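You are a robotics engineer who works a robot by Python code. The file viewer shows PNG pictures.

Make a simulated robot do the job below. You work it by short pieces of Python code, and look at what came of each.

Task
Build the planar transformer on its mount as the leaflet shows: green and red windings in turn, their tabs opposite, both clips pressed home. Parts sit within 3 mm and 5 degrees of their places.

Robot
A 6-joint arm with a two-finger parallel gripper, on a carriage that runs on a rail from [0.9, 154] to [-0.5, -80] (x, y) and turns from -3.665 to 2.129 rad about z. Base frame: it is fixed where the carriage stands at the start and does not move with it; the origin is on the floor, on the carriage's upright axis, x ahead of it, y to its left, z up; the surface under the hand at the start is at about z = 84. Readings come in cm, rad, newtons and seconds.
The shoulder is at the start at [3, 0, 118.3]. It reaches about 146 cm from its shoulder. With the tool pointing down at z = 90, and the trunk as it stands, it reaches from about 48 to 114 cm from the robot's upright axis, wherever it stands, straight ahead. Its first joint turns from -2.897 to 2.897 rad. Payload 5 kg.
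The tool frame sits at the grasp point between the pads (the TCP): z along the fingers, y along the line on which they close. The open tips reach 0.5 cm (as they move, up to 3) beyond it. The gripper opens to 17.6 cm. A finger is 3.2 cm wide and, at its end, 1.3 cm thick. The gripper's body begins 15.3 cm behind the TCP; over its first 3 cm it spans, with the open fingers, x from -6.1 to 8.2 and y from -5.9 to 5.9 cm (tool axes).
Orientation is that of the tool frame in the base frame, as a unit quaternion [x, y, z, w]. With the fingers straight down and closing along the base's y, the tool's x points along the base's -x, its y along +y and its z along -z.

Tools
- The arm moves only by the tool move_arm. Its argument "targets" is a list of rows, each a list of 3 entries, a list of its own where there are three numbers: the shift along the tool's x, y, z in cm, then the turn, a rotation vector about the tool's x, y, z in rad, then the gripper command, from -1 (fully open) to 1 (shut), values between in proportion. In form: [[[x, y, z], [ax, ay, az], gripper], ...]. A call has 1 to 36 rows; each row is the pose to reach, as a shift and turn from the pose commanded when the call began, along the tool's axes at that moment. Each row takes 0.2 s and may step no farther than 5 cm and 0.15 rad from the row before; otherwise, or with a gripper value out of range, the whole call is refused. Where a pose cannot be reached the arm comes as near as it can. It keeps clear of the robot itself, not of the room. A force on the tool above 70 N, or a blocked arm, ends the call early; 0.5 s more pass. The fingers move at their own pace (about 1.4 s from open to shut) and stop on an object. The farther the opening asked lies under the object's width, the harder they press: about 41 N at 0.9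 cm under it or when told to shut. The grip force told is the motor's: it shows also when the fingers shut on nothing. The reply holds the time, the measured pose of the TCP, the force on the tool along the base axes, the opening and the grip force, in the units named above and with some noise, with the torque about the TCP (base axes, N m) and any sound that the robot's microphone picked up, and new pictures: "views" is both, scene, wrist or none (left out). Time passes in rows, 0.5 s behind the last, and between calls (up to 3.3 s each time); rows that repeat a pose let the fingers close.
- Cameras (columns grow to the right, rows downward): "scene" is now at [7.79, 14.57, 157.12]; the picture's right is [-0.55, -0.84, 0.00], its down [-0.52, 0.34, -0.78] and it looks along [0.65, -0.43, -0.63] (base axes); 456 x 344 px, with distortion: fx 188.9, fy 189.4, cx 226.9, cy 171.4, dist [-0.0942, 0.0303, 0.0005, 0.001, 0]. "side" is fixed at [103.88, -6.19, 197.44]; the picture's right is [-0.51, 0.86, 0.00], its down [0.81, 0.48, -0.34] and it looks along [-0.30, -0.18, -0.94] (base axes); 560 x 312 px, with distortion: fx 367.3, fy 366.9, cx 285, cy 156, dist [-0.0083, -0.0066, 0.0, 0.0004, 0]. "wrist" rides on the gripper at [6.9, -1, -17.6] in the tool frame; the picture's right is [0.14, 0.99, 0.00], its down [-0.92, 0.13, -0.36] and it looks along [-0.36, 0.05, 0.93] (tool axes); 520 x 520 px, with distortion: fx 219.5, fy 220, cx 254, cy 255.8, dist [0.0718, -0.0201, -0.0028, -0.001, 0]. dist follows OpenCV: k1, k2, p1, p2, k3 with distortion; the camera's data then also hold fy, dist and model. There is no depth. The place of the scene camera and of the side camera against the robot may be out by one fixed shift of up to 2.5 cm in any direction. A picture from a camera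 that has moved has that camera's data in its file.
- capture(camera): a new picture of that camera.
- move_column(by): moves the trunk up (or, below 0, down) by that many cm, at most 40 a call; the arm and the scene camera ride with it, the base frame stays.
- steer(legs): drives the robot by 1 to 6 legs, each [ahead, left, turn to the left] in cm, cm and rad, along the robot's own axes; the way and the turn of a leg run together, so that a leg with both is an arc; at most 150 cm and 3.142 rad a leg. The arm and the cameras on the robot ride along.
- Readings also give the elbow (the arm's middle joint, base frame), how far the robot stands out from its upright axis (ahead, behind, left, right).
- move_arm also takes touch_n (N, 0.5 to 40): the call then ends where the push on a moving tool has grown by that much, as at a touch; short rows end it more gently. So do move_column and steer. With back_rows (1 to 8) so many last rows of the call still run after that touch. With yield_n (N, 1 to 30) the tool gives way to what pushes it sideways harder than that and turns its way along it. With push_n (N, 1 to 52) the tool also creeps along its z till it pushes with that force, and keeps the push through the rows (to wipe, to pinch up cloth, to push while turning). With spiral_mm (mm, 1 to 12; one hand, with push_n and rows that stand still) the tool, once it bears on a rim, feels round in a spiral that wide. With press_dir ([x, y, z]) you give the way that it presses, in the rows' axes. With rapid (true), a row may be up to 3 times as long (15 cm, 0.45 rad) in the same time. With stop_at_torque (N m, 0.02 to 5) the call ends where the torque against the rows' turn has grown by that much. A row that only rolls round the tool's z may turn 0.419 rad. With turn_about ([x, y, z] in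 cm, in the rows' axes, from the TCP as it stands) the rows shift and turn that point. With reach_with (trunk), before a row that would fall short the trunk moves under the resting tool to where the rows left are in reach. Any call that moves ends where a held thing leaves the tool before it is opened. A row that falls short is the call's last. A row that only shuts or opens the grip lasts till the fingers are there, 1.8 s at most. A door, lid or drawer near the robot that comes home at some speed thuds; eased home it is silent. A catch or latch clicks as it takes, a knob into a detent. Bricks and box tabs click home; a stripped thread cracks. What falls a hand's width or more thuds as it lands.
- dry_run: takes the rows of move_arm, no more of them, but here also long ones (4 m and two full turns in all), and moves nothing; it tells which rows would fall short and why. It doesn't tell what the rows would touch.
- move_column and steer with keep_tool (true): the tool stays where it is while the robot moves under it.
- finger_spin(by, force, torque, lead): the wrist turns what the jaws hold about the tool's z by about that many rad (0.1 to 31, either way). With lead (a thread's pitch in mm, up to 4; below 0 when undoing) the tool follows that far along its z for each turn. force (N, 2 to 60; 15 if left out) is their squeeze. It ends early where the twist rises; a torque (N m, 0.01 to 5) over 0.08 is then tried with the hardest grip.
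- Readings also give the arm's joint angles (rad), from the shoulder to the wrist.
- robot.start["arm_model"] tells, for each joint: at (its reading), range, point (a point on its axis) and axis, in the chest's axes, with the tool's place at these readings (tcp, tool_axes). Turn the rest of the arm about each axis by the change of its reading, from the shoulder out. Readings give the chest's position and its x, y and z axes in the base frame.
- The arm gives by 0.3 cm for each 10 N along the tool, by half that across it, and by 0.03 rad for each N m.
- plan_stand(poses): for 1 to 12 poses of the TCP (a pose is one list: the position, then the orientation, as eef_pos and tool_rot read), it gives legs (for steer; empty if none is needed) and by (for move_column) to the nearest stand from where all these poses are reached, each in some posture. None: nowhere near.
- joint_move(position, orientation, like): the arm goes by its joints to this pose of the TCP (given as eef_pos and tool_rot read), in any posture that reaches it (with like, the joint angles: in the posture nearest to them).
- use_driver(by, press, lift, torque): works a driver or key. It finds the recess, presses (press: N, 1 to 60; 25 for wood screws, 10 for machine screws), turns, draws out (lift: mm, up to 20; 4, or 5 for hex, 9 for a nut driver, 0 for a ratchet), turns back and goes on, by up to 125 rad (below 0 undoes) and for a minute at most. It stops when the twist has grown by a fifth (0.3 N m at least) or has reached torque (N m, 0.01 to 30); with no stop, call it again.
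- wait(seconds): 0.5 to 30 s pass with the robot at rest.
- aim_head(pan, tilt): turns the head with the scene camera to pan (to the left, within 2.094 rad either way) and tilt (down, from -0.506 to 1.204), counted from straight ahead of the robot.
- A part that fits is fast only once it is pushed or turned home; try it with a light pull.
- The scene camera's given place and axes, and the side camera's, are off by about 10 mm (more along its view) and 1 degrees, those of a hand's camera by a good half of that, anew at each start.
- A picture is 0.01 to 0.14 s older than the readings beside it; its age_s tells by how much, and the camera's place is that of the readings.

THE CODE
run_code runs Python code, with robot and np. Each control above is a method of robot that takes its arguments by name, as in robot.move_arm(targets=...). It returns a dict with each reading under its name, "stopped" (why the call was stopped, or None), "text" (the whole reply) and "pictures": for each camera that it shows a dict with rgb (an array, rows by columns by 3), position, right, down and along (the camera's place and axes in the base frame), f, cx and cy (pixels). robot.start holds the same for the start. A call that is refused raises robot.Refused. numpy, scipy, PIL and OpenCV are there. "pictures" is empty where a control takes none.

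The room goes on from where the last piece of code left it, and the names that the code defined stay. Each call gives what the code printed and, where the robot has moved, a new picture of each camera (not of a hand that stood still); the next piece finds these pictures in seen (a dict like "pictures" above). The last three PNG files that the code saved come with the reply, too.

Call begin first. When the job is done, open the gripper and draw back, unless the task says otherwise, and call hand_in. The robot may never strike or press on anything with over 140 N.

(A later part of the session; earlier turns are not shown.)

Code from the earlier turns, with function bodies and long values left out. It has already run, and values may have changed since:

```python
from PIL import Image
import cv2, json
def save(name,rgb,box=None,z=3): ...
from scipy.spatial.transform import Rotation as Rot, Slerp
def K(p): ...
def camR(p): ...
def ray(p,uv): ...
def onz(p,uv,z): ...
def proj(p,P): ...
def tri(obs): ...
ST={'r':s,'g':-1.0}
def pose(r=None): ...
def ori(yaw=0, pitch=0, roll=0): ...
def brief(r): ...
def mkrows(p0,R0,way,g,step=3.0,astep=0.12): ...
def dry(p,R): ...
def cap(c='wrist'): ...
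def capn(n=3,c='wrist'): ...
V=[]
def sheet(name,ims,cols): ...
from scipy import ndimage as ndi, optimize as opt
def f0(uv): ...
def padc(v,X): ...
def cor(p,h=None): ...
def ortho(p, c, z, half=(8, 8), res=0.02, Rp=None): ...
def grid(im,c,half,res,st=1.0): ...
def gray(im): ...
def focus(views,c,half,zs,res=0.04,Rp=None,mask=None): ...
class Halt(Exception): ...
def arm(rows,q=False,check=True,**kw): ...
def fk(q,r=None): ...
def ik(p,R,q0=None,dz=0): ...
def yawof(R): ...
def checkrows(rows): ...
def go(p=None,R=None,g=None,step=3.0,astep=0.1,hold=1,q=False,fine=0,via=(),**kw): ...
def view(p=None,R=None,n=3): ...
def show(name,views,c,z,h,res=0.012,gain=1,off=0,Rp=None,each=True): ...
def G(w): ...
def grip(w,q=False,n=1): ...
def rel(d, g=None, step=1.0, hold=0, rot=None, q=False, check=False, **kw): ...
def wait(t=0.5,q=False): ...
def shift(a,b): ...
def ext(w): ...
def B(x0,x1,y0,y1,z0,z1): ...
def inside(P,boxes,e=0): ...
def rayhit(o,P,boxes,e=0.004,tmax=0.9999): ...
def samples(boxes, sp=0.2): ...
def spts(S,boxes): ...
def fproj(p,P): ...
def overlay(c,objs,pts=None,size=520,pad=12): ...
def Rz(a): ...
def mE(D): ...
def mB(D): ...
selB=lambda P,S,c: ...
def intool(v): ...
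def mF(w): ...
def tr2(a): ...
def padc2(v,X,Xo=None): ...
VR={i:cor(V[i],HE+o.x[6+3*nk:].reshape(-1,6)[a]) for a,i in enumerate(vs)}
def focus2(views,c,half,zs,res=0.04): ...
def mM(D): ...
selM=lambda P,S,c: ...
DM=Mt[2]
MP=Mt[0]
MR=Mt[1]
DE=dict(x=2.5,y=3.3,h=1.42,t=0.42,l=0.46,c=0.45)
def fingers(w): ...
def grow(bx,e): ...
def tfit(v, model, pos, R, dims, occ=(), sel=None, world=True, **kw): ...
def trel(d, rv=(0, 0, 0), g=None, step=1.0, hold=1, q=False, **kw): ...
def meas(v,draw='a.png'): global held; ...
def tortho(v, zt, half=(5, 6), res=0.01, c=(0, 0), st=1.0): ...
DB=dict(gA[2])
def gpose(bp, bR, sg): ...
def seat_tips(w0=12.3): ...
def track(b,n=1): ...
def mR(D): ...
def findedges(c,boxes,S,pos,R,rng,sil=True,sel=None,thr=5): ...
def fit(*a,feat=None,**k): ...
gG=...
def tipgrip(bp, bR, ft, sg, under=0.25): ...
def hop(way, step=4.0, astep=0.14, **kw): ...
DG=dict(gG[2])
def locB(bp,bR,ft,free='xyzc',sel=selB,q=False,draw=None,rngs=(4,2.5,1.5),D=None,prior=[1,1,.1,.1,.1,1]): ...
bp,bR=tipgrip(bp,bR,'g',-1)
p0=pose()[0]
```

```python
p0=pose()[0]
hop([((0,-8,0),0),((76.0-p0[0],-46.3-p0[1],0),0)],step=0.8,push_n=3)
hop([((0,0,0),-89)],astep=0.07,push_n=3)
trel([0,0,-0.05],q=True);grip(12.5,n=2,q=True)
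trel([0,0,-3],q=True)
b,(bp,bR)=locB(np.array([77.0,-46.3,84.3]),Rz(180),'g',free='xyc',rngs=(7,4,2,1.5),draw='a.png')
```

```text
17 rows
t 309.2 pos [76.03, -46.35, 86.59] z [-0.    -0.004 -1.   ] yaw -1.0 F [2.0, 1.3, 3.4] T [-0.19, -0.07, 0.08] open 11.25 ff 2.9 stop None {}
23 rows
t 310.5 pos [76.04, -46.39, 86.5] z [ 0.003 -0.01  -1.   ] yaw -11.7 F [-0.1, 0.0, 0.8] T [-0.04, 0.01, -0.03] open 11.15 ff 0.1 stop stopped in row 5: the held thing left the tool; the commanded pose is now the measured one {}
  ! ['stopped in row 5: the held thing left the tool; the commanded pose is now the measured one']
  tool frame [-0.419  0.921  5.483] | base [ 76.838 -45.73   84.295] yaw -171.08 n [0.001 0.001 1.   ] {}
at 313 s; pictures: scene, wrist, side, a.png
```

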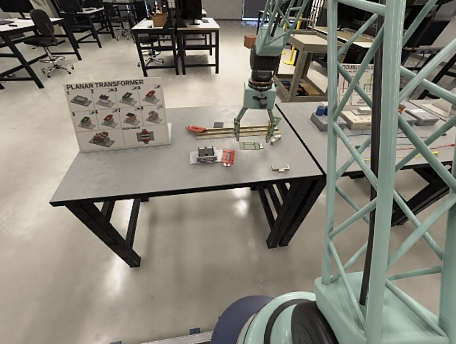

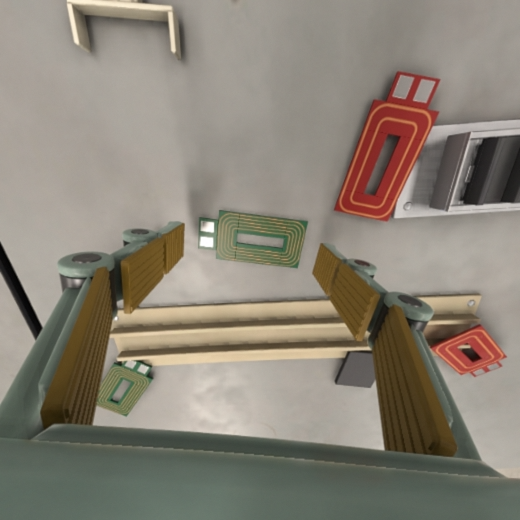

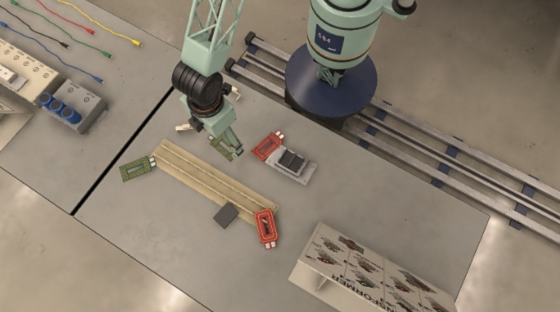

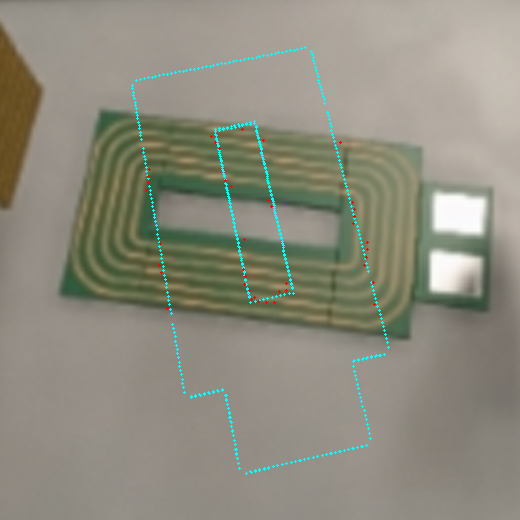

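```python
b,(bp,bR)=locB(np.array([76.0,-45.5,84.3]),Rz(-99),'g',free='xyc',rngs=(7,4,2,1.5),draw='a.png')
def byaw(R): return R.as_euler('ZYX',degrees=True)[0]
c=bp+bR.apply([0.25,0,0])
go([c[0],c[1],92],ori(-12),q=True)
grip(6.5,n=2,q=True)
go([c[0],c[1],92],ori(byaw(bR)),q=True)
go([c[0],c[1],88],ori(byaw(bR)),q=True)
b,(bp,bR)=locB(bp,bR,'g',free='xyc',draw='b.png')
cen=b[0]+b[1].apply([0.25,0,0]);ex=-b[1].apply([1,0,0]);ang=np.arctan2(ex[1],ex[0]);print(cen,ang)
```

```text
tool frame [-0.092  0.989  5.472] | base [ 76.532 -45.597  84.303] yaw -100.24 n [-0. -0.  1.] {}
  tool frame [ 0.144 -0.231  3.485] | base [ 76.497 -45.638  84.304] yaw -100.35 n [-0. -0.  1.] {}
[-0.106 -0.232  3.486] 0.0008592725766632639
at 321 s; pictures: scene, wrist, side, a.png, b.png
```

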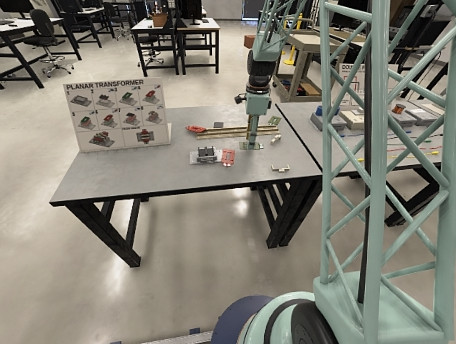

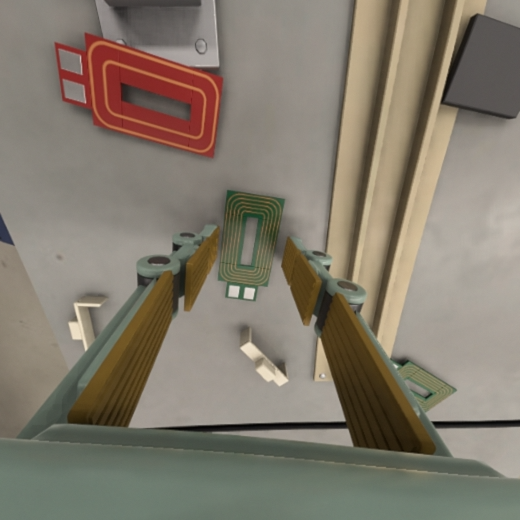

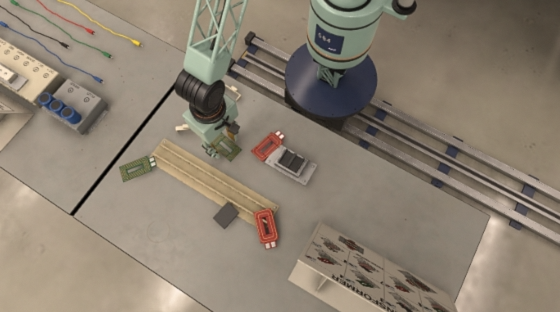

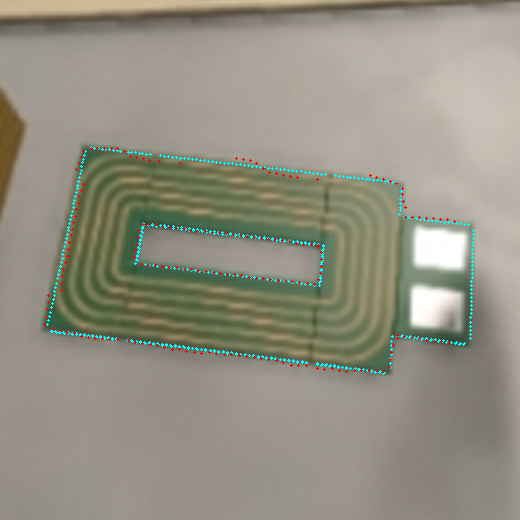

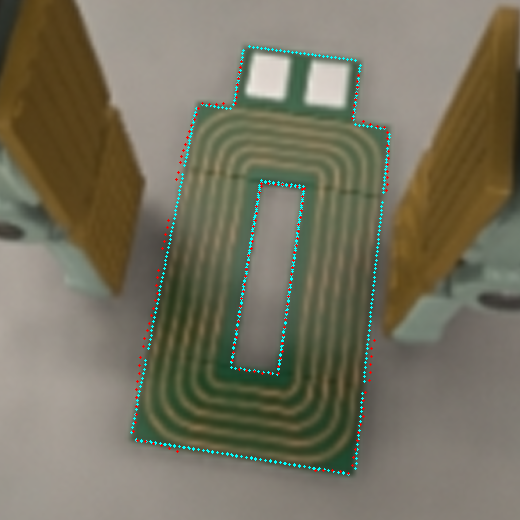

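```python
trel([cen[0],cen[1],0.3],q=True)
r=trel([0,0,1.5],step=0.1,touch_n=3,hold=0,q=True)
trel([0,0,0.15],q=True);wait(0.6)
grip(5.8,n=2);grip(5.0,n=3)
trel([0,0,-0.6],step=0.15,hold=0)
for i in range(8):
    r=wait(1.2,q=True);print(r['time'],r['opening'],r['finger_force'],r['eef_pos'])
    if r['finger_force']<2:break
```

```text
t 323.9 pos [76.29, -45.78, 86.98] z [ 0.001 -0.002 -1.   ] yaw -100.3 F [-0.3, -0.2, 0.5] T [-0.03, 0.08, 0.01] open 6.44 ff 0.0 stop stopped in row 9: the force on the tool changed by as much as was asked; the commanded pose now lies on the row's line, as far along as the tool got {}
  ! ["stopped in row 9: the force on the tool changed by as much as was asked; the commanded pose now lies on the row's line, as far along as the tool got"]
t 325.0 pos [76.29, -45.78, 86.97] z [-0.002 -0.001 -1.   ] yaw -100.3 F [-0.2, 0.6, 3.5] T [0.04, 0.06, 0.01] open 6.44 ff 0.1 stop None {'mean force': [0.07, -0.55, 2.69]}
t 325.8 pos [76.3, -45.78, 86.99] z [ 0.002  0.001 -1.   ] yaw -100.2 F [0.4, -0.6, 3.5] T [-0.03, 0.03, 0.02] open 5.73 ff 0.4 stop None {'mean force': [0.04, -0.44, 3.51]}
  ! ['mean force: [0.04, -0.44, 3.51]']
t 327.0 pos [76.28, -45.76, 87.0] z [ 0.003 -0.    -1.   ] yaw -100.2 F [0.2, 1.4, 3.0] T [-0.03, -0.03, 0.01] open 5.44 ff 13.7 stop None {'mean force': [-0.62, 0.13, 3.02]}
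  ! ['mean force: [-0.62, 0.13, 3.02]']
t 328.2 pos [76.36, -45.89, 87.37] z [ 0.002  0.001 -1.   ] yaw -100.2 F [0.4, -0.1, 0.4] T [-0.02, -0.02, 0.02] open 5.44 ff 14.3 stop None {}
329.4 5.44 14.3 [76.36, -45.89, 87.4]
330.6 5.44 14.0 [76.36, -45.89, 87.4]
331.8 4.98 0.2 [76.35, -45.89, 87.41]
at 332 s; pictures: scene, wrist, side
```

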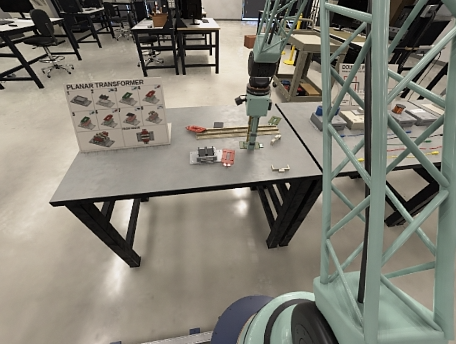

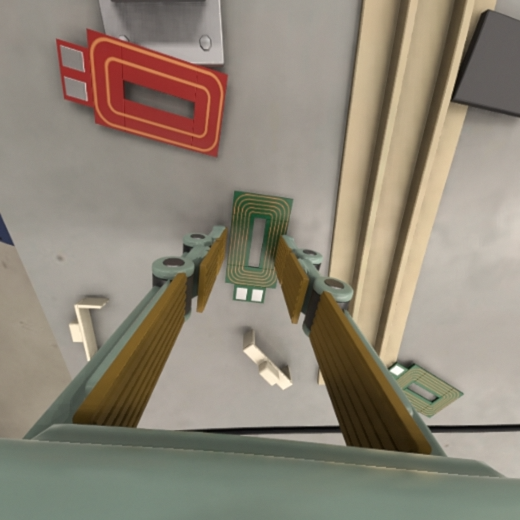

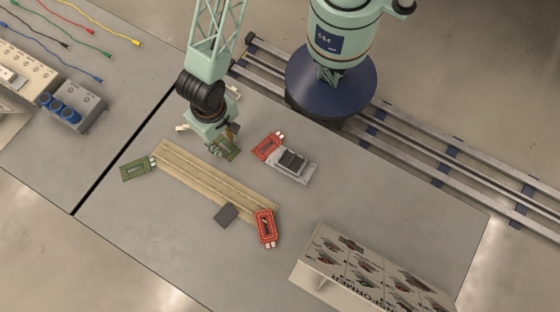

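```python
def openup(w):
    try: grip(w,n=2,q=True)
    except Halt: pass
    if abs(ST['r']['opening']-w)>0.25: grip(w,n=2,q=True)
openup(6.5);trel([0,0,-0.5],q=True)
def widthalign(bp,bR,ft,bx=0.25,sgn=1,free='xyc'):
    b,(bp,bR)=locB(bp,bR,ft,free=free,rngs=(6,3,2,1.5))
    cen=b[0]+b[1].apply([bx,0,0]);ex=-sgn*b[1].apply([1,0,0]);ang=np.arctan2(ex[1],ex[0])
    trel([cen[0],cen[1],0],[0,0,ang],q=True)
    return bp,bR
bp,bR=widthalign(bp+[0.4,0,0],bR,'g')
r=trel([0,0,1.5],step=0.1,touch_n=3,hold=0,q=True)
trel([0,0,0.15],q=True)
grip(5.75,n=2,q=True)
def path(pts,**kw):
    p0,R0=pose();rows=[[R0.inv().apply(d).tolist(),(R0.inv()*Rz(a)*R0).as_rotvec().tolist(),ST['g']] for d,a in pts]
    return rows
p0,R0=pose();dx=88.7-p0[0];da=-90.3-yawof(R0);print(dx,da)
rows=path([((dx*f,0,z),da*f) for f,z in[(0,.6),(.02,1.6),(.13,2.3),(.37,2.45),(.65,2.45),(.88,2.4),(.99,2.15),(1,1.8)]])
checkrows(rows);print(robot.dry_run(targets=rows)['text'])
grip(5.1,n=1)
for r_ in rows:r_[2]=G(5.1)
r=arm(rows,check=False);wait(0.5)
```

```text
tool frame [0.229 0.519 3.708] | base [ 76.747 -45.802  84.303] yaw -99.4 n [-0. -0.  1.] {}
t 337.2 pos [76.85, -45.94, 87.11] z [ 0.  0. -1.] yaw -99.2 F [-0.5, 0.8, -0.2] T [0.0, 0.01, 0.02] open 6.49 ff 0.0 stop stopped in row 12: the force on the tool changed by as much as was asked; the commanded pose now lies on the row's line, as far along as the tool got {}
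  ! ["stopped in row 12: the force on the tool changed by as much as was asked; the commanded pose now lies on the row's line, as far along as the tool got"]
11.840000000000003 8.944740483368491
every row is in reach
t 339.7 pos [76.84, -45.94, 87.13] z [-0.003  0.    -1.   ] yaw -99.2 F [-0.6, -0.3, 7.0] T [-0.03, 0.06, 0.02] open 5.4 ff 10.9 stop None {'mean force': [-0.71, -0.1, 6.32]}
  ! ['mean force: [-0.71, -0.1, 6.32]']
t 342.0 pos [88.65, -46.18, 88.86] z [-0.004  0.004 -1.   ] yaw -90.3 F [-0.4, 0.3, 0.6] T [-0.02, 0.0, -0.01] open 5.08 ff 0.0 stop stopped in row 8: the held thing left the tool; the commanded pose is now the measured one {}
  ! ['stopped in row 8: the held thing left the tool; the commanded pose is now the measured one']
t 342.7 pos [88.65, -46.06, 88.74] z [-0.004  0.004 -1.   ] yaw -90.3 F [0.4, 0.6, 0.4] T [-0.04, 0.03, 0.01] open 5.08 ff 0.2 stop None {'mean force': [-0.74, 0.08, 0.93]}
at 343 s; pictures: scene, wrist, side
```

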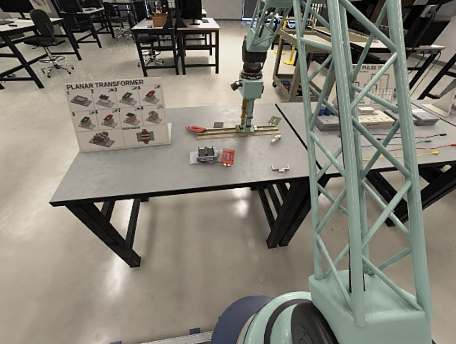

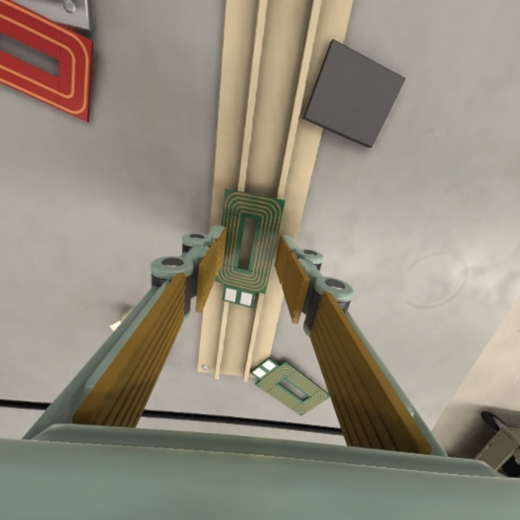

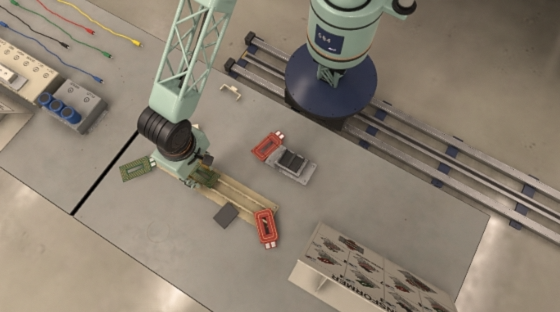

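```python
try: trel([0,0,-0.6],q=True)
except Halt: pass
openup(6.6)
bp,bR=widthalign(np.array([88.7,-45.9,85.98]),Rz(-90.3),'g',bx=-3.0)
b,(bp,bR)=locB(bp,bR,'g',free='xyzc',draw='a.png')
cen=b[0]+b[1].apply([-3.0,0,0])
trel([cen[0],cen[1],pose()[0][2]-87.9],step=0.2,touch_n=4)
grip(5.8,n=2,q=True);grip(4.95,n=3)
trel([0,0,-2.5],step=0.4)
b,_=locB(bp+[0,0,2.5],bR,'g',free='xyzabc',draw='b.png')
for i in range(3): wait(1.5)
```

```text
tool frame [ 0.236 -0.387  3.23 ] | base [ 88.155 -45.912  85.982] yaw -90.84 n [0. 0. 1.] {}
  tool frame [-2.743  0.095  3.098] | base [ 88.134 -45.667  86.256] yaw -90.57 n [0. 0. 1.] {}
t 348.6 pos [88.3, -42.66, 87.85] z [-0.004  0.007 -1.   ] yaw -90.8 F [-0.7, -0.1, -0.9] T [-0.01, -0.04, 0.01] open 6.53 ff 0.0 stop None {}
t 350.3 pos [88.3, -42.66, 87.85] z [-0.004  0.007 -1.   ] yaw -90.8 F [0.7, -1.1, -0.4] T [0.04, 0.0, 0.02] open 5.43 ff 15.5 stop None {'mean force': [0.09, -0.08, -0.15]}
  ! ['mean force: [0.09, -0.08, -0.15]']
t 352.1 pos [88.43, -42.77, 90.25] z [-0.001  0.007 -1.   ] yaw -90.8 F [0.4, -0.8, -0.7] T [-0.02, 0.02, 0.02] open 5.43 ff 15.5 stop None {}
  tool frame [-3.184  0.044  1.872] | base [ 88.426 -45.941  88.375] yaw -91.4 n [0.261 0.055 0.964] {}
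t 354.1 pos [88.42, -42.77, 90.27] z [-0.001  0.007 -1.   ] yaw -90.8 F [-0.3, 0.7, -0.1] T [0.03, 0.01, 0.02] open 5.43 ff 15.7 stop None {'mean force': [0.16, -0.11, -0.49]}
t 355.6 pos [88.42, -42.77, 90.27] z [-0.001  0.007 -1.   ] yaw -90.8 F [-0.5, 0.0, 0.4] T [0.01, -0.02, 0.02] open 5.43 ff 15.6 stop None {'mean force': [-0.13, 0.08, -0.17]}
t 357.1 pos [88.42, -42.77, 90.27] z [-0.001  0.007 -1.   ] yaw -90.8 F [-0.1, -0.3, -0.9] T [-0.01, 0.0, 0.02] open 5.43 ff 15.6 stop None {'mean force': [0.03, -0.1, -0.2]}
at 357 s; pictures: scene, wrist, side, a.png, b.png
```

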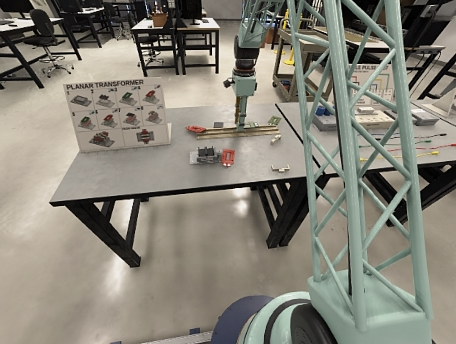

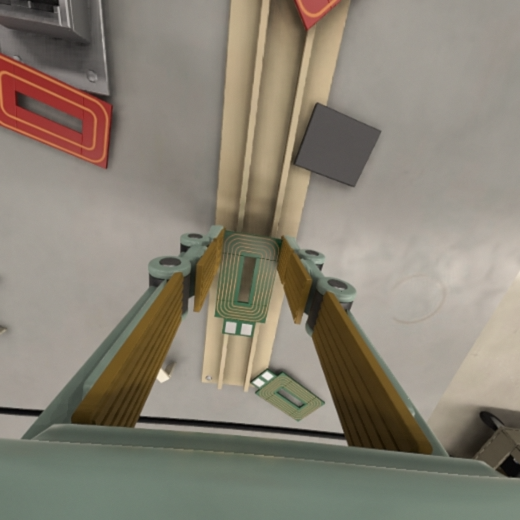

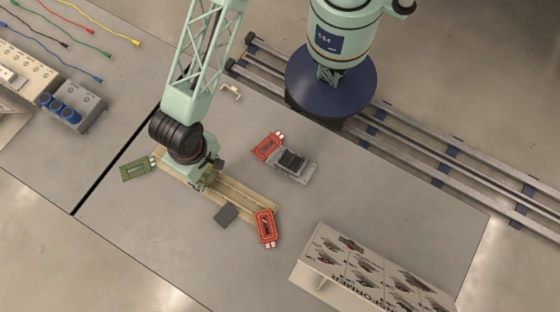

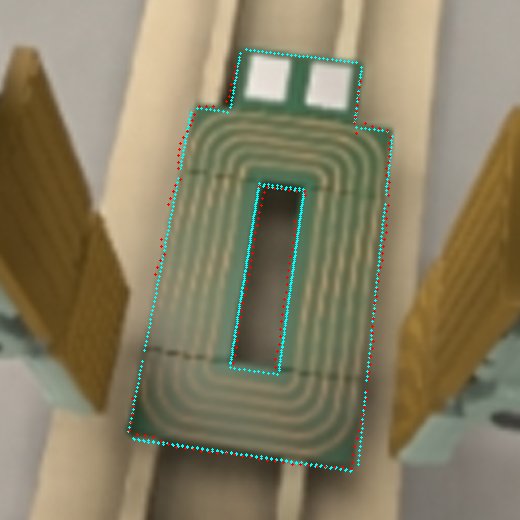

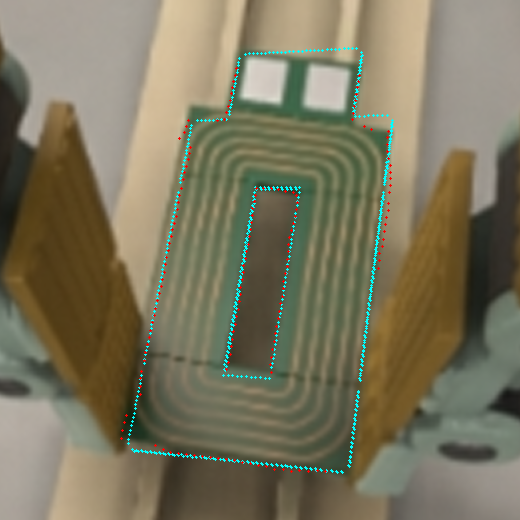

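```python
TR=0.04
tx_=np.arange(-4.9,4.91,TR);ty_=np.arange(-2.92,2.921,TR);tx_-=tx_.mean();ty_-=ty_.mean()
TX,TY=np.meshgrid(tx_,ty_,indexing='ij');TP=np.stack([TX.ravel(),TY.ravel(),0*TX.ravel()],1)
def rect(c,pos,R):
    uv=fproj(c,R.apply(TP)+pos).astype(np.float32)
    return cv2.remap(np.asarray(c['rgb'],np.float32),uv[:,0].reshape(TX.shape),uv[:,1].reshape(TX.shape),cv2.INTER_CUBIC,borderMode=cv2.BORDER_REPLICATE)
TM=(np.abs(TX)<4.58)&(np.abs(TY)<2.62)&~((np.abs(TX)<2.72)&(np.abs(TY)<0.75))
def hp(im,m):
    g=im@np.array([.3,.6,.1],np.float32);m=m.astype(np.float32)
    lo=cv2.GaussianBlur(g*m,(0,0),6)/(cv2.GaussianBlur(m,(0,0),6)+1e-4);d=(g-lo)*m
    sd=np.sqrt(cv2.GaussianBlur(d*d,(0,0),12)/(cv2.GaussianBlur(m,(0,0),12)+1e-4))
    return d/(sd+3)
def mktemplate(L):
    t=np.mean([hp(rect(c,p,R),TM) for c,p,R in L],0)
    return (t+t[::-1]+t[:,::-1]+t[::-1,::-1])/4
def tmatch(C,T,pos,R,free='xyzabc',prior=None,masks=None,search=False,jit=0):
    idx=['xyzabc'.index(k) for k in free];masks=masks or [TM]*len(C);pos=np.array(pos,float)
    def un(x,k=0):
        d=np.zeros(6);d[idx]=x[:len(idx)]
        return pos+d[:3]+(x[len(idx)+3*k:len(idx)+3*k+3] if jit and k>=0 else 0),Rot.from_rotvec(d[3:])*R,d
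    def f(x):
        out=[]
        for k,(c,m) in enumerate(zip(C,masks)):
            p,Q,d=un(x,k);out.append((hp(rect(c,p,Q),m)-T)[m][::2]/6)
        if prior is not None: out.append(d/np.array(prior))
        if jit: out.append(x[len(idx):]/jit)
        return np.concatenate(out)
    n=len(idx)+(3*len(C) if jit else 0);x0=np.zeros(n)
    if search:
        best=min(((f(np.r_[a,b,np.zeros(n-2)])**2).sum(),a,b) for a in np.arange(-search,search+.01,.08) for b in np.arange(-search,search+.01,.08));x0[:2]=best[1:]
    def jac(x):
        J=[];st=[0.015 if i<3 else 0.003 for i in idx]+[0.015]*(n-len(idx))
        for i in range(n):
            e=np.zeros(n);e[i]=st[i];J.append((f(x+e)-f(x-e))/(2*st[i]))
        return np.array(J).T
    o=opt.least_squares(f,x0,jac=jac,max_nfev=20,x_scale='jac')
    p,Q,_=un(o.x,-1);ncc=[np.corrcoef(hp(rect(c,*un(o.x,k)[:2]),m)[m],T[m])[0,1] for k,(c,m) in enumerate(zip(C,masks))]
    return p,Q,np.round(ncc,2),[un(o.x,k)[0] for k in range(len(C))]
gp,gR=np.array([79.11,-25.975,84.31]),Rz(-91.78)
L=[(VR[i],gp,gR) for i in(0,1,2,3,5,6)];TG=mktemplate(L)
for it in range(2):
    L2=[]
    for c,p,R in L:
        a=tmatch([c],TG,p,R,free='xyc');L2.append((c,a[0],a[1]))
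    L=L2;TG=mktemplate(L)
print([l[1] for l in L])
rA=fit([VR[i] for i in(0,1,2,3,5,6,4,7,8)],mB,(69.6,-34.1,84.55),Rz(165),DB,rngs=(5,3,2,1.5),sel=selB,corr=False,feat='r',fd=('x','y','sx','sy','t'),draw='a.png')
L=[(VR[i],rA[0],rA[1]) for i in(0,1,2,3,5,6)];TRd=mktemplate(L)
for it in range(2):
    L2=[]
    for c,p,R in L:
        a=tmatch([c],TRd,p,R,free='xyc');L2.append((c,a[0],a[1]))
    L=L2;TRd=mktemplate(L)
TT={'g':TG,'r':TRd}
a=tmatch([VR[i] for i in(0,1,2,3,5,6,8)],TRd,rA[0],rA[1]);print(a[:1],byaw(a[1]),a[1].as_matrix()[:,2],a[2]);rAp,rAR=a[:2]
sheet('b.png',[cv2.resize(np.repeat((128+100*t)[...,None],3,2),None,fx=3,fy=3) for t in(TG,TRd)],2)
def tloc(v,ft,pos,R,free='xyzabc',prior=[1,1,.3,.05,.05,1],world=False,search=0.32,q=False):
    p0,R0=v['tool']
    if world: pos=R0.inv().apply(np.array(pos)-p0);R=R0.inv()*R
    c=cor(intool(v));m=TM&~rayhit(c['position'],R.apply(TP)+pos,grow(fingers(v['open']),-0.1)).reshape(TM.shape)
    a=tmatch([c],TT[ft],pos,R,free,prior,[m],search)
    if not q: print('  tool',a[0],'ex',a[1].as_matrix()[:,0],'n',a[1].as_matrix()[:,2],'| base',R0.apply(a[0])+p0,round(byaw(R0*a[1]),2),'ncc',a[2])
    return a[0],a[1],R0.apply(a[0])+p0,R0*a[1],a[2][0]
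hb=tloc(V[-1],'g',[-3.1,0.03,1.85],Rot.from_euler('y',180,degrees=True))
```

```text
[array([ 79.166, -25.99 ,  84.31 ]), array([ 79.15 , -25.958,  84.31 ]), array([ 79.135, -25.947,  84.31 ]), array([ 79.136, -25.995,  84.31 ]), array([ 79.153, -25.979,  84.31 ]), array([ 79.141, -26.002,  84.31 ])]
pos [ 69.755 -33.99   84.731] yaw 165.18 n [-0.003 -0.098  0.995] {'x': np.float64(4.71), 'y': np.float64(2.719), 'sx': np.float64(2.49), 'sy': np.float64(0.539), 't': np.float64(0.177)} med 0.174 1803
(array([ 69.761, -34.009,  84.753]),) 165.13427490429365 [-0.002 -0.103  0.995] [0.92 0.97 0.99 0.98 0.98 0.96 0.93]
  tool [-3.272  0.032  1.739] ex [-1.    -0.01  -0.005] n [ 0.005 -0.003 -1.   ] | base [ 88.413 -46.03   88.508] -91.37 ncc [0.91]
at 357 s; pictures: a.png, b.png
```

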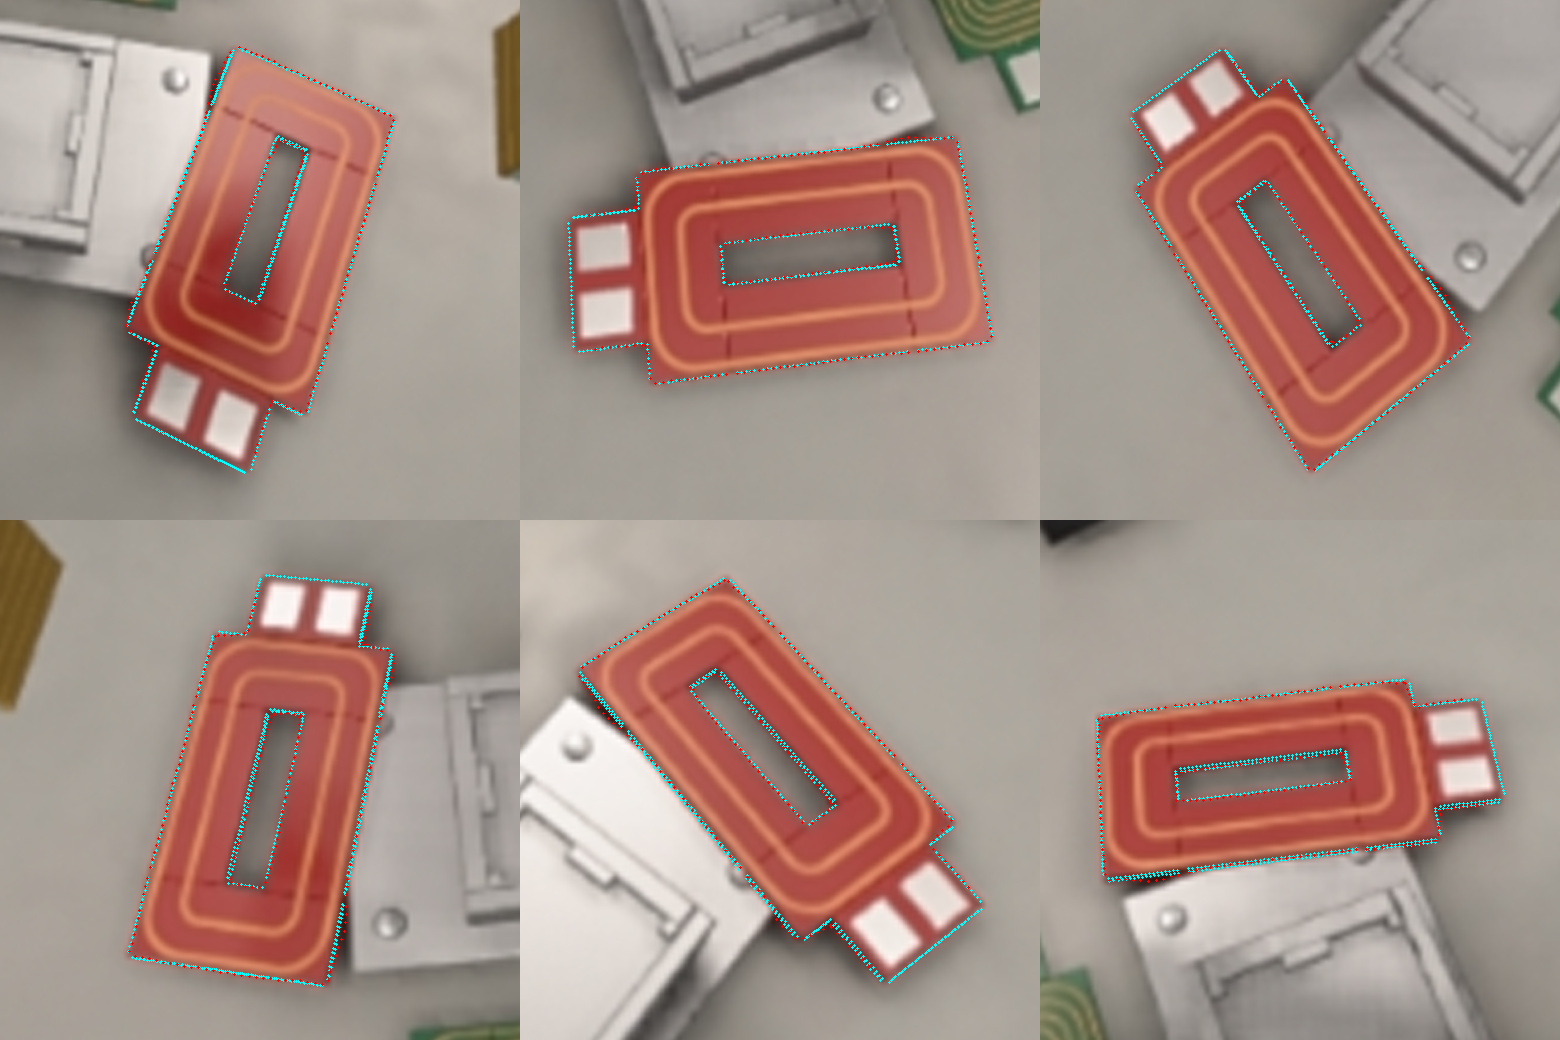

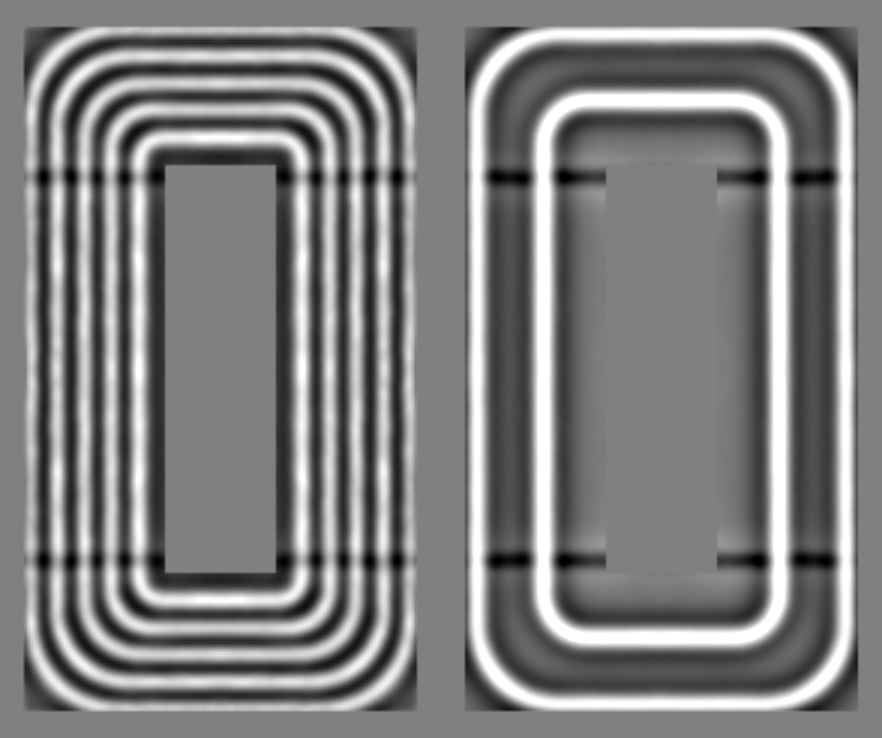

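```python
go([84.6,-47,90.3],ori(0.5),step=1.0,astep=0.08,q=True)
v=view(n=2);hb=tloc(v,'g',hb[0],hb[1])
trel([0,0,1.9],step=0.4,q=True)
r=trel([0,0,1.3],step=0.1,touch_n=2,hold=0)
v=view(n=2);hb=tloc(v,'g',hb[0],hb[1])
openup(6.8)
trel([0,0,-4],step=1,q=True)
v=view(n=2);B1=tloc(v,'g',hb[2],hb[3],world=True)
```

```text
tool [-3.272  0.032  1.739] ex [-1.    -0.01  -0.005] n [ 0.005 -0.003 -1.   ] | base [ 87.805 -46.822  88.688] -0.45 ncc [0.94]
t 365.8 pos [84.38, -46.75, 87.92] z [-0.004 -0.    -1.   ] yaw 0.1 F [-0.8, 0.3, 0.4] T [0.01, 0.02, 0.02] open 5.43 ff 15.8 stop stopped in row 9: the force on the tool changed by as much as was asked; the commanded pose now lies on the row's line, as far along as the tool got {}
  ! ["stopped in row 9: the force on the tool changed by as much as was asked; the commanded pose now lies on the row's line, as far along as the tool got"]
  tool [-3.272  0.032  1.739] ex [-1.    -0.01  -0.005] n [ 0.005 -0.003 -1.   ] | base [ 87.645 -46.712  86.168] -0.45 ncc [0.94]
  tool [-3.195 -0.114  5.654] ex [-1.    -0.015 -0.001] n [ 0.001  0.005 -1.   ] | base [ 87.705 -46.862  86.03 ] -0.27 ncc [0.93]
at 369 s; pictures: scene, wrist, side
```

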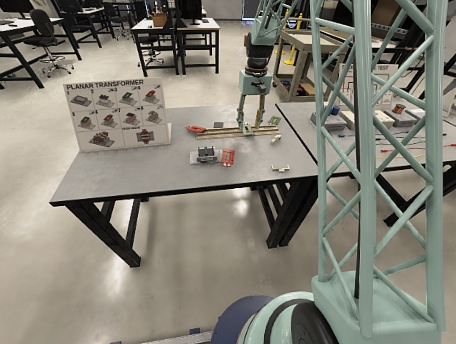

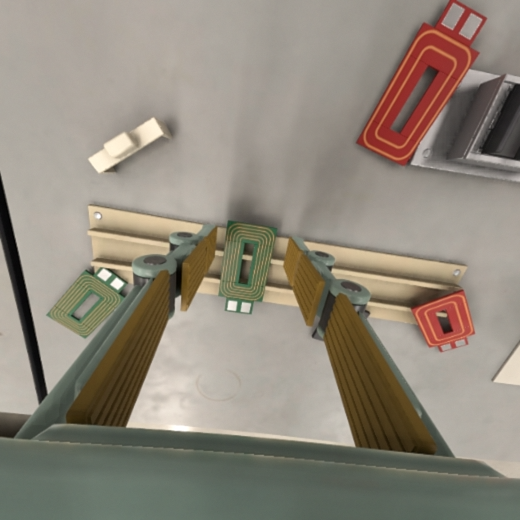

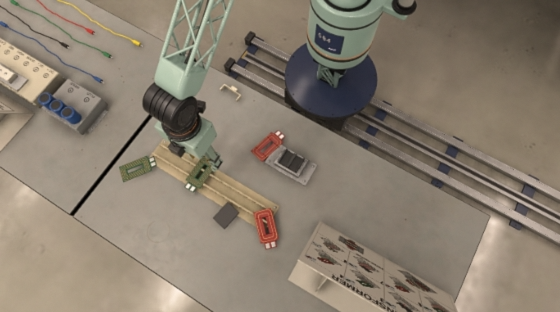

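```python
c,R=gpose(B1[2],Rz(byaw(B1[3])),-1)
go([c[0],c[1],92],ori(0),q=True);openup(12.6)
go([c[0],c[1],92],R,q=True)
go([c[0],c[1],89.2],R,q=True)
def lenalign(B_,ft,sg,zt):
    v=view(n=2);B_=tloc(v,ft,B_[2],B_[3],world=True)
    cen=B_[0]+B_[1].apply([1.0,0,0]);ex=B_[1].apply([1,0,0])*sg;ang=np.arctan2(-ex[0],ex[1])
    r=trel([cen[0],cen[1],0],[0,0,ang],q=True)
    r=trel([0,0,cen[2]-zt],step=0.25,q=True,touch_n=4)
    if r['stopped']: raise Halt('touch')
    return B_
B1=lenalign(B1,'g',-1,1.45)
grip(11.8,n=2,q=True);grip(10.9,n=3)
v=view(n=2);hb=tloc(v,'g',B1[2],B1[3],world=True)
trel([0,0,-4.5],step=0.7,q=True)
v=view(n=2);hb=tloc(v,'g',hb[0],hb[1])
```

```text
tool [0.082 0.87  3.082] ex [-0.001 -1.    -0.   ] n [-0.004  0.    -1.   ] | base [ 87.705 -46.862  86.03 ] -0.27 ncc [0.85]
t 380.5 pos [88.56, -46.82, 87.65] z [-0.001 -0.001 -1.   ] yaw 89.7 F [0.7, -0.3, 0.1] T [0.04, -0.02, 0.0] open 11.4 ff 17.0 stop None {'mean force': [-0.14, 0.05, 0.43]}
  ! ['mean force: [-0.14, 0.05, 0.43]']
  tool [0.046 1.036 1.499] ex [-0.004 -1.     0.005] n [ 0.001 -0.005 -1.   ] | base [ 87.522 -46.863  86.153] -0.09 ncc [0.94]
  tool [0.046 1.036 1.499] ex [-0.004 -1.     0.005] n [ 0.001 -0.005 -1.   ] | base [ 87.702 -46.893  90.563] -0.09 ncc [0.94]
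at 384 s; pictures: scene, wrist, side
```

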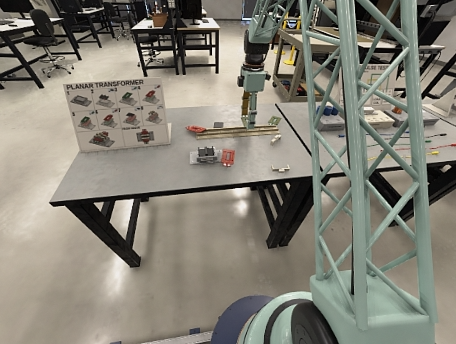

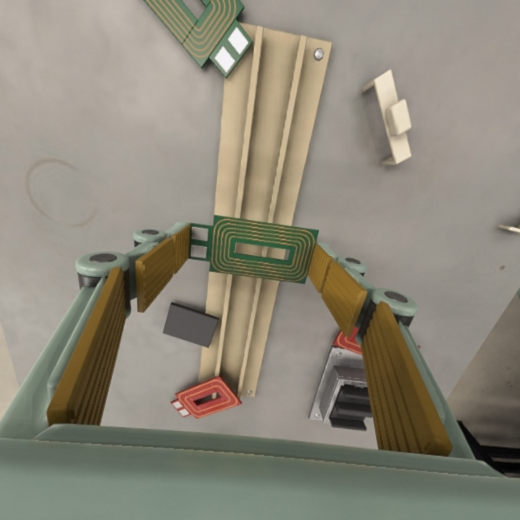

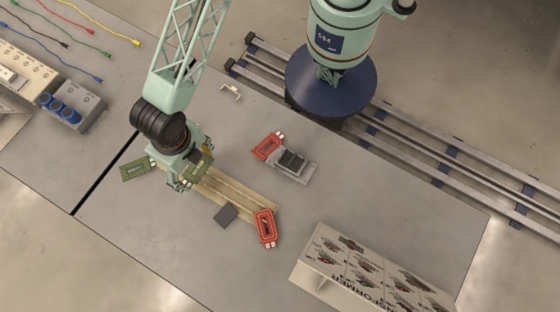

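```python
def tmatch(C,T,pos,R,free='xyzabc',prior=None,masks=None,search=False,jit=0):
    idx=['xyzabc'.index(k) for k in free];masks=masks or [TM]*len(C);pos=np.array(pos,float)
    def un(x,k=0):
        d=np.zeros(6);d[idx]=x[:len(idx)]
        return pos+d[:3]+(x[len(idx)+3*k:len(idx)+3*k+3] if jit and k>=0 else 0),Rot.from_rotvec(d[3:])*R,d
    def f(x):
        out=[]
        for k,(c,m) in enumerate(zip(C,masks)):
            p,Q,d=un(x,k);out.append((hp(rect(c,p,Q),m)-T)[m][::2]/4)
        if prior is not None: out.append(d/np.array(prior))
        if jit: out.append(x[len(idx):]/jit)
        return np.concatenate(out)
    n=len(idx)+(3*len(C) if jit else 0);x=np.zeros(n)
    if search:
        best=min(((f(np.r_[a,b,np.zeros(n-2)])**2).sum(),a,b) for a in np.arange(-search,search+.01,.08) for b in np.arange(-search,search+.01,.08));x[:2]=best[1:]
    st=np.array([0.015 if i<3 else 0.003 for i in idx]+[0.015]*(n-len(idx)));f0=f(x)
    for it in range(25):
        J=np.array([(f(x+e)-f(x-e))/(2*e.sum()) for e in np.diag(st)]).T
        dx=-np.linalg.lstsq(J,f0,rcond=None)[0]
        cand=[(((g:=f(x+a*dx))**2).sum(),a,g) for a in(0.5,1,2)];cst,a,g=min(cand,key=lambda t:t[0])
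        if cst>=(f0**2).sum(): break
        x=x+a*dx;f0=g
        if np.abs(dx/st).max()<0.05: break
    p,Q,_=un(x,-1);ncc=[np.corrcoef(hp(rect(c,*un(x,k)[:2]),m)[m],T[m])[0,1] for k,(c,m) in enumerate(zip(C,masks))]
    return p,Q,np.round(ncc,2),[un(x,k)[0] for k in range(len(C))]
for v in V[-2:]: hb=tloc(v,'g',hb[0],hb[1])
go([80,-42,94],ori(0),step=1.5,q=True)
go([MP[0]-1.0,MP[1],93.5],ori(-90.45),step=1.5,q=True)
v=view(n=2);hb=tloc(v,'g',hb[0],hb[1])
v=view([MP[0]-1.0,MP[1],90.7],ori(-90.45));hb=tloc(v,'g',hb[0],hb[1])
EP=np.array([70.89,-24.39,86.68]);ER=Rz(-0.45)
def meas(v,ft,draw='a.png',size=1100):
    global hb
    hb=tloc(v,ft,hb[0],hb[1],search=0.16)
    occ=[(grow(mB(DB),.12),hb[0],hb[1])];p0,R0=v['tool']
    m=tfit(v,mM,MP,MR,DM,free='xyzc',prior=[1,1,.08,1,1,1],rngs=(3,2,1.5,1.2),sel=selM,occ=occ+[(grow(mE(DE),.15),R0.inv().apply(EP-p0),R0.inv()*ER)])
    ep=m[0]+m[1].apply(EP-MP)
    e=tfit(v,mE,ep,m[1],DE,world=False,free='xyc',rngs=(2,1.5,1.2),sel=lambda P,S,c:P[:,2]>1.2,occ=occ)
    top=e[0]+e[1].apply([0,0,DE['h']]);d=top-hb[0];d2=ep+m[1].apply([0,0,DE['h']])-hb[0]
    ex=hb[1].apply([1,0,0]);mx=m[1].apply([1,0,0]);mx=mx*np.sign(mx@ex);a=np.cross(ex,mx)[2]
    print('need (core)',d,'(mount)',d2,'turn',round(np.degrees(a),2),'tilt',np.cross(hb[1].apply([0,0,1]),m[1].apply([0,0,1])))
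    Image.fromarray(overlay(cor(intool(v)),[(mB(DB),hb[0],hb[1]),(mE(DE),e[0],e[1]),(mM(DM),m[0],m[1])],size=size)).save(draw)
    return d,d2,a
d,d2,a=meas(v,'g')
```

```text
tool [0.047 1.036 1.497] ex [-0.004 -1.     0.005] n [ 0.001 -0.005 -1.   ] | base [ 87.522 -46.863  86.154] -0.09 ncc [0.94]
  tool [0.047 1.036 1.497] ex [-0.004 -1.     0.005] n [ 0.001 -0.005 -1.   ] | base [ 87.702 -46.893  90.564] -0.09 ncc [0.94]
  tool [0.047 1.036 1.496] ex [-0.004 -1.     0.005] n [-0.    -0.005 -1.   ] | base [ 70.926 -24.653  91.904] 179.66 ncc [0.83]
  tool [0.048 1.037 1.494] ex [-0.003 -1.     0.003] n [-0.001 -0.003 -1.   ] | base [ 70.99  -24.277  89.358] 179.71 ncc [0.85]
  tool [0.048 1.037 1.494] ex [-0.003 -1.     0.003] n [-0.001 -0.003 -1.   ] | base [ 70.99  -24.277  89.358] 179.71 ncc [0.85]
  tool frame [-0.132  0.849  6.725] | base [ 70.808 -24.478  84.127] yaw -0.39 n [0. 0. 1.] {}
  tool frame [-0.096  0.749  4.045] | base [ 70.704 -24.43   86.807] yaw -2.37 n [-0. -0.  1.] {}
need (core) [-0.15  -0.287  1.131] (mount) [-0.161 -0.151  1.131] turn 0.1 tilt [ 0.005  0.003 -0.   ]
at 393 s; pictures: scene, wrist, side, a.png
```

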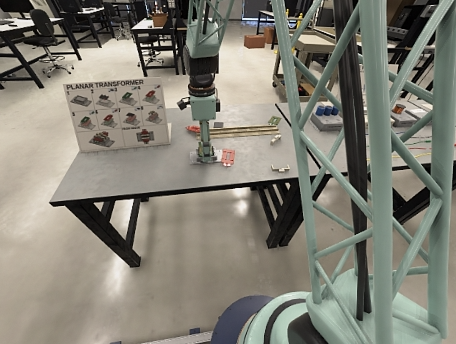

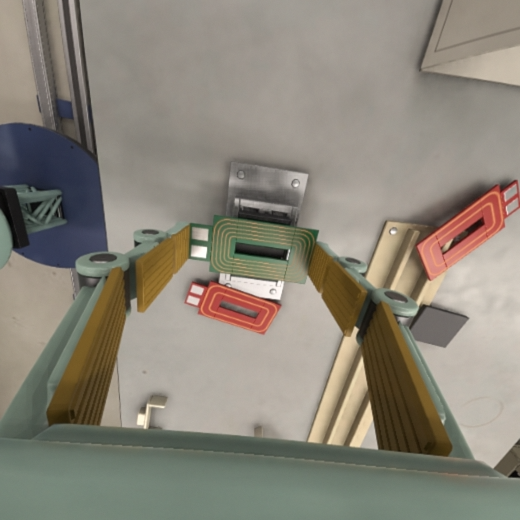

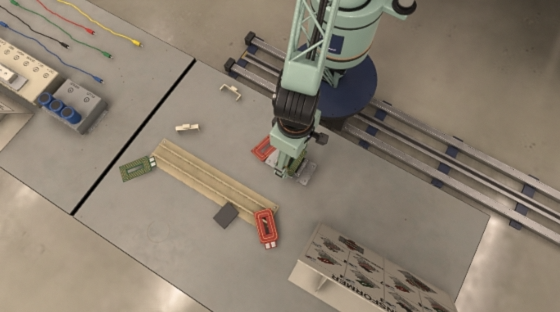

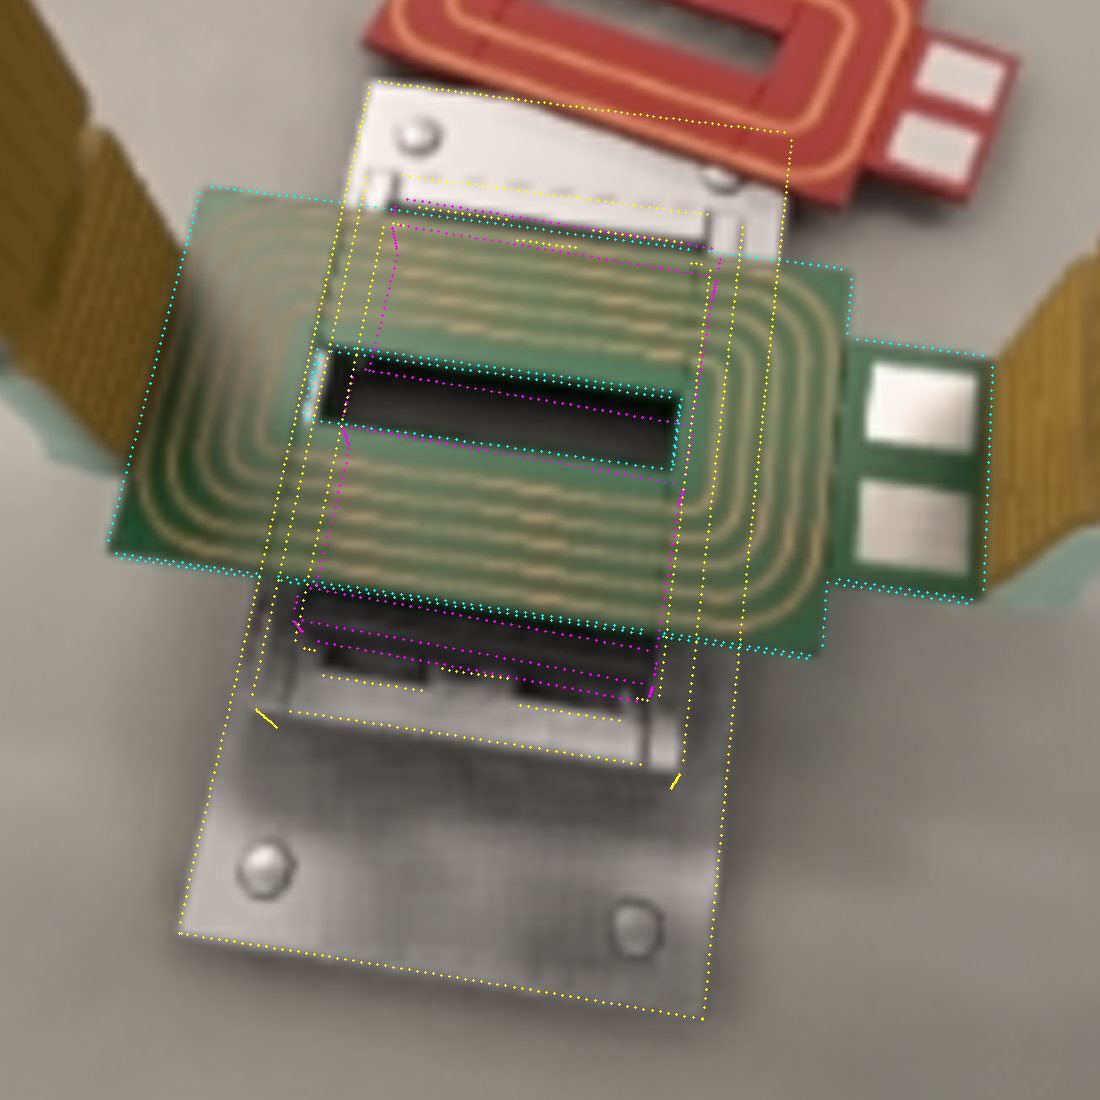

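```python
trel([d2[0],d2[1],0.65],[0,0,a],step=0.3,q=True)
for k in range(3):
    v=view(n=3);d,d2,a=meas(v,'g')
    if np.hypot(*d2[:2])<0.04: break
    if k<2: trel([d2[0],d2[1],0],q=True)
Image.fromarray(tortho(v,hb[0][2]+d2[2],(6,7),0.01)).save('b.png')
```

```text
tool [0.048 1.037 1.494] ex [-0.003 -1.     0.003] n [-0.001 -0.003 -1.   ] | base [ 70.72  -24.327  88.618] 179.71 ncc [0.84]
  tool frame [-0.065  1.102  5.94 ] | base [ 70.79  -24.46   84.172] yaw -0.38 n [0. 0. 1.] {}
  tool frame [-0.056  1.027  3.26 ] | base [ 70.711 -24.438  86.851] yaw -0.35 n [0. 0. 1.] {}
need (core) [-0.11  -0.008  0.346] (mount) [-0.095  0.102  0.346] turn 0.09 tilt [ 0.005  0.003 -0.   ]
  tool [0.048 1.037 1.494] ex [-0.003 -1.     0.003] n [-0.001 -0.003 -1.   ] | base [ 70.88  -24.467  88.558] 179.71 ncc [0.84]
  tool frame [0.041 1.019 5.939] | base [ 70.868 -24.493  84.113] yaw -0.4 n [-0. -0.  1.] {}
  tool frame [0.052 0.991 3.259] | base [ 70.836 -24.47   86.793] yaw -0.49 n [-0. -0.  1.] {}
need (core) [-0.002 -0.044  0.345] (mount) [0.011 0.018 0.345] turn 0.11 tilt [ 0.005  0.003 -0.   ]
at 395 s; pictures: scene, wrist, side, a.png, b.png
```

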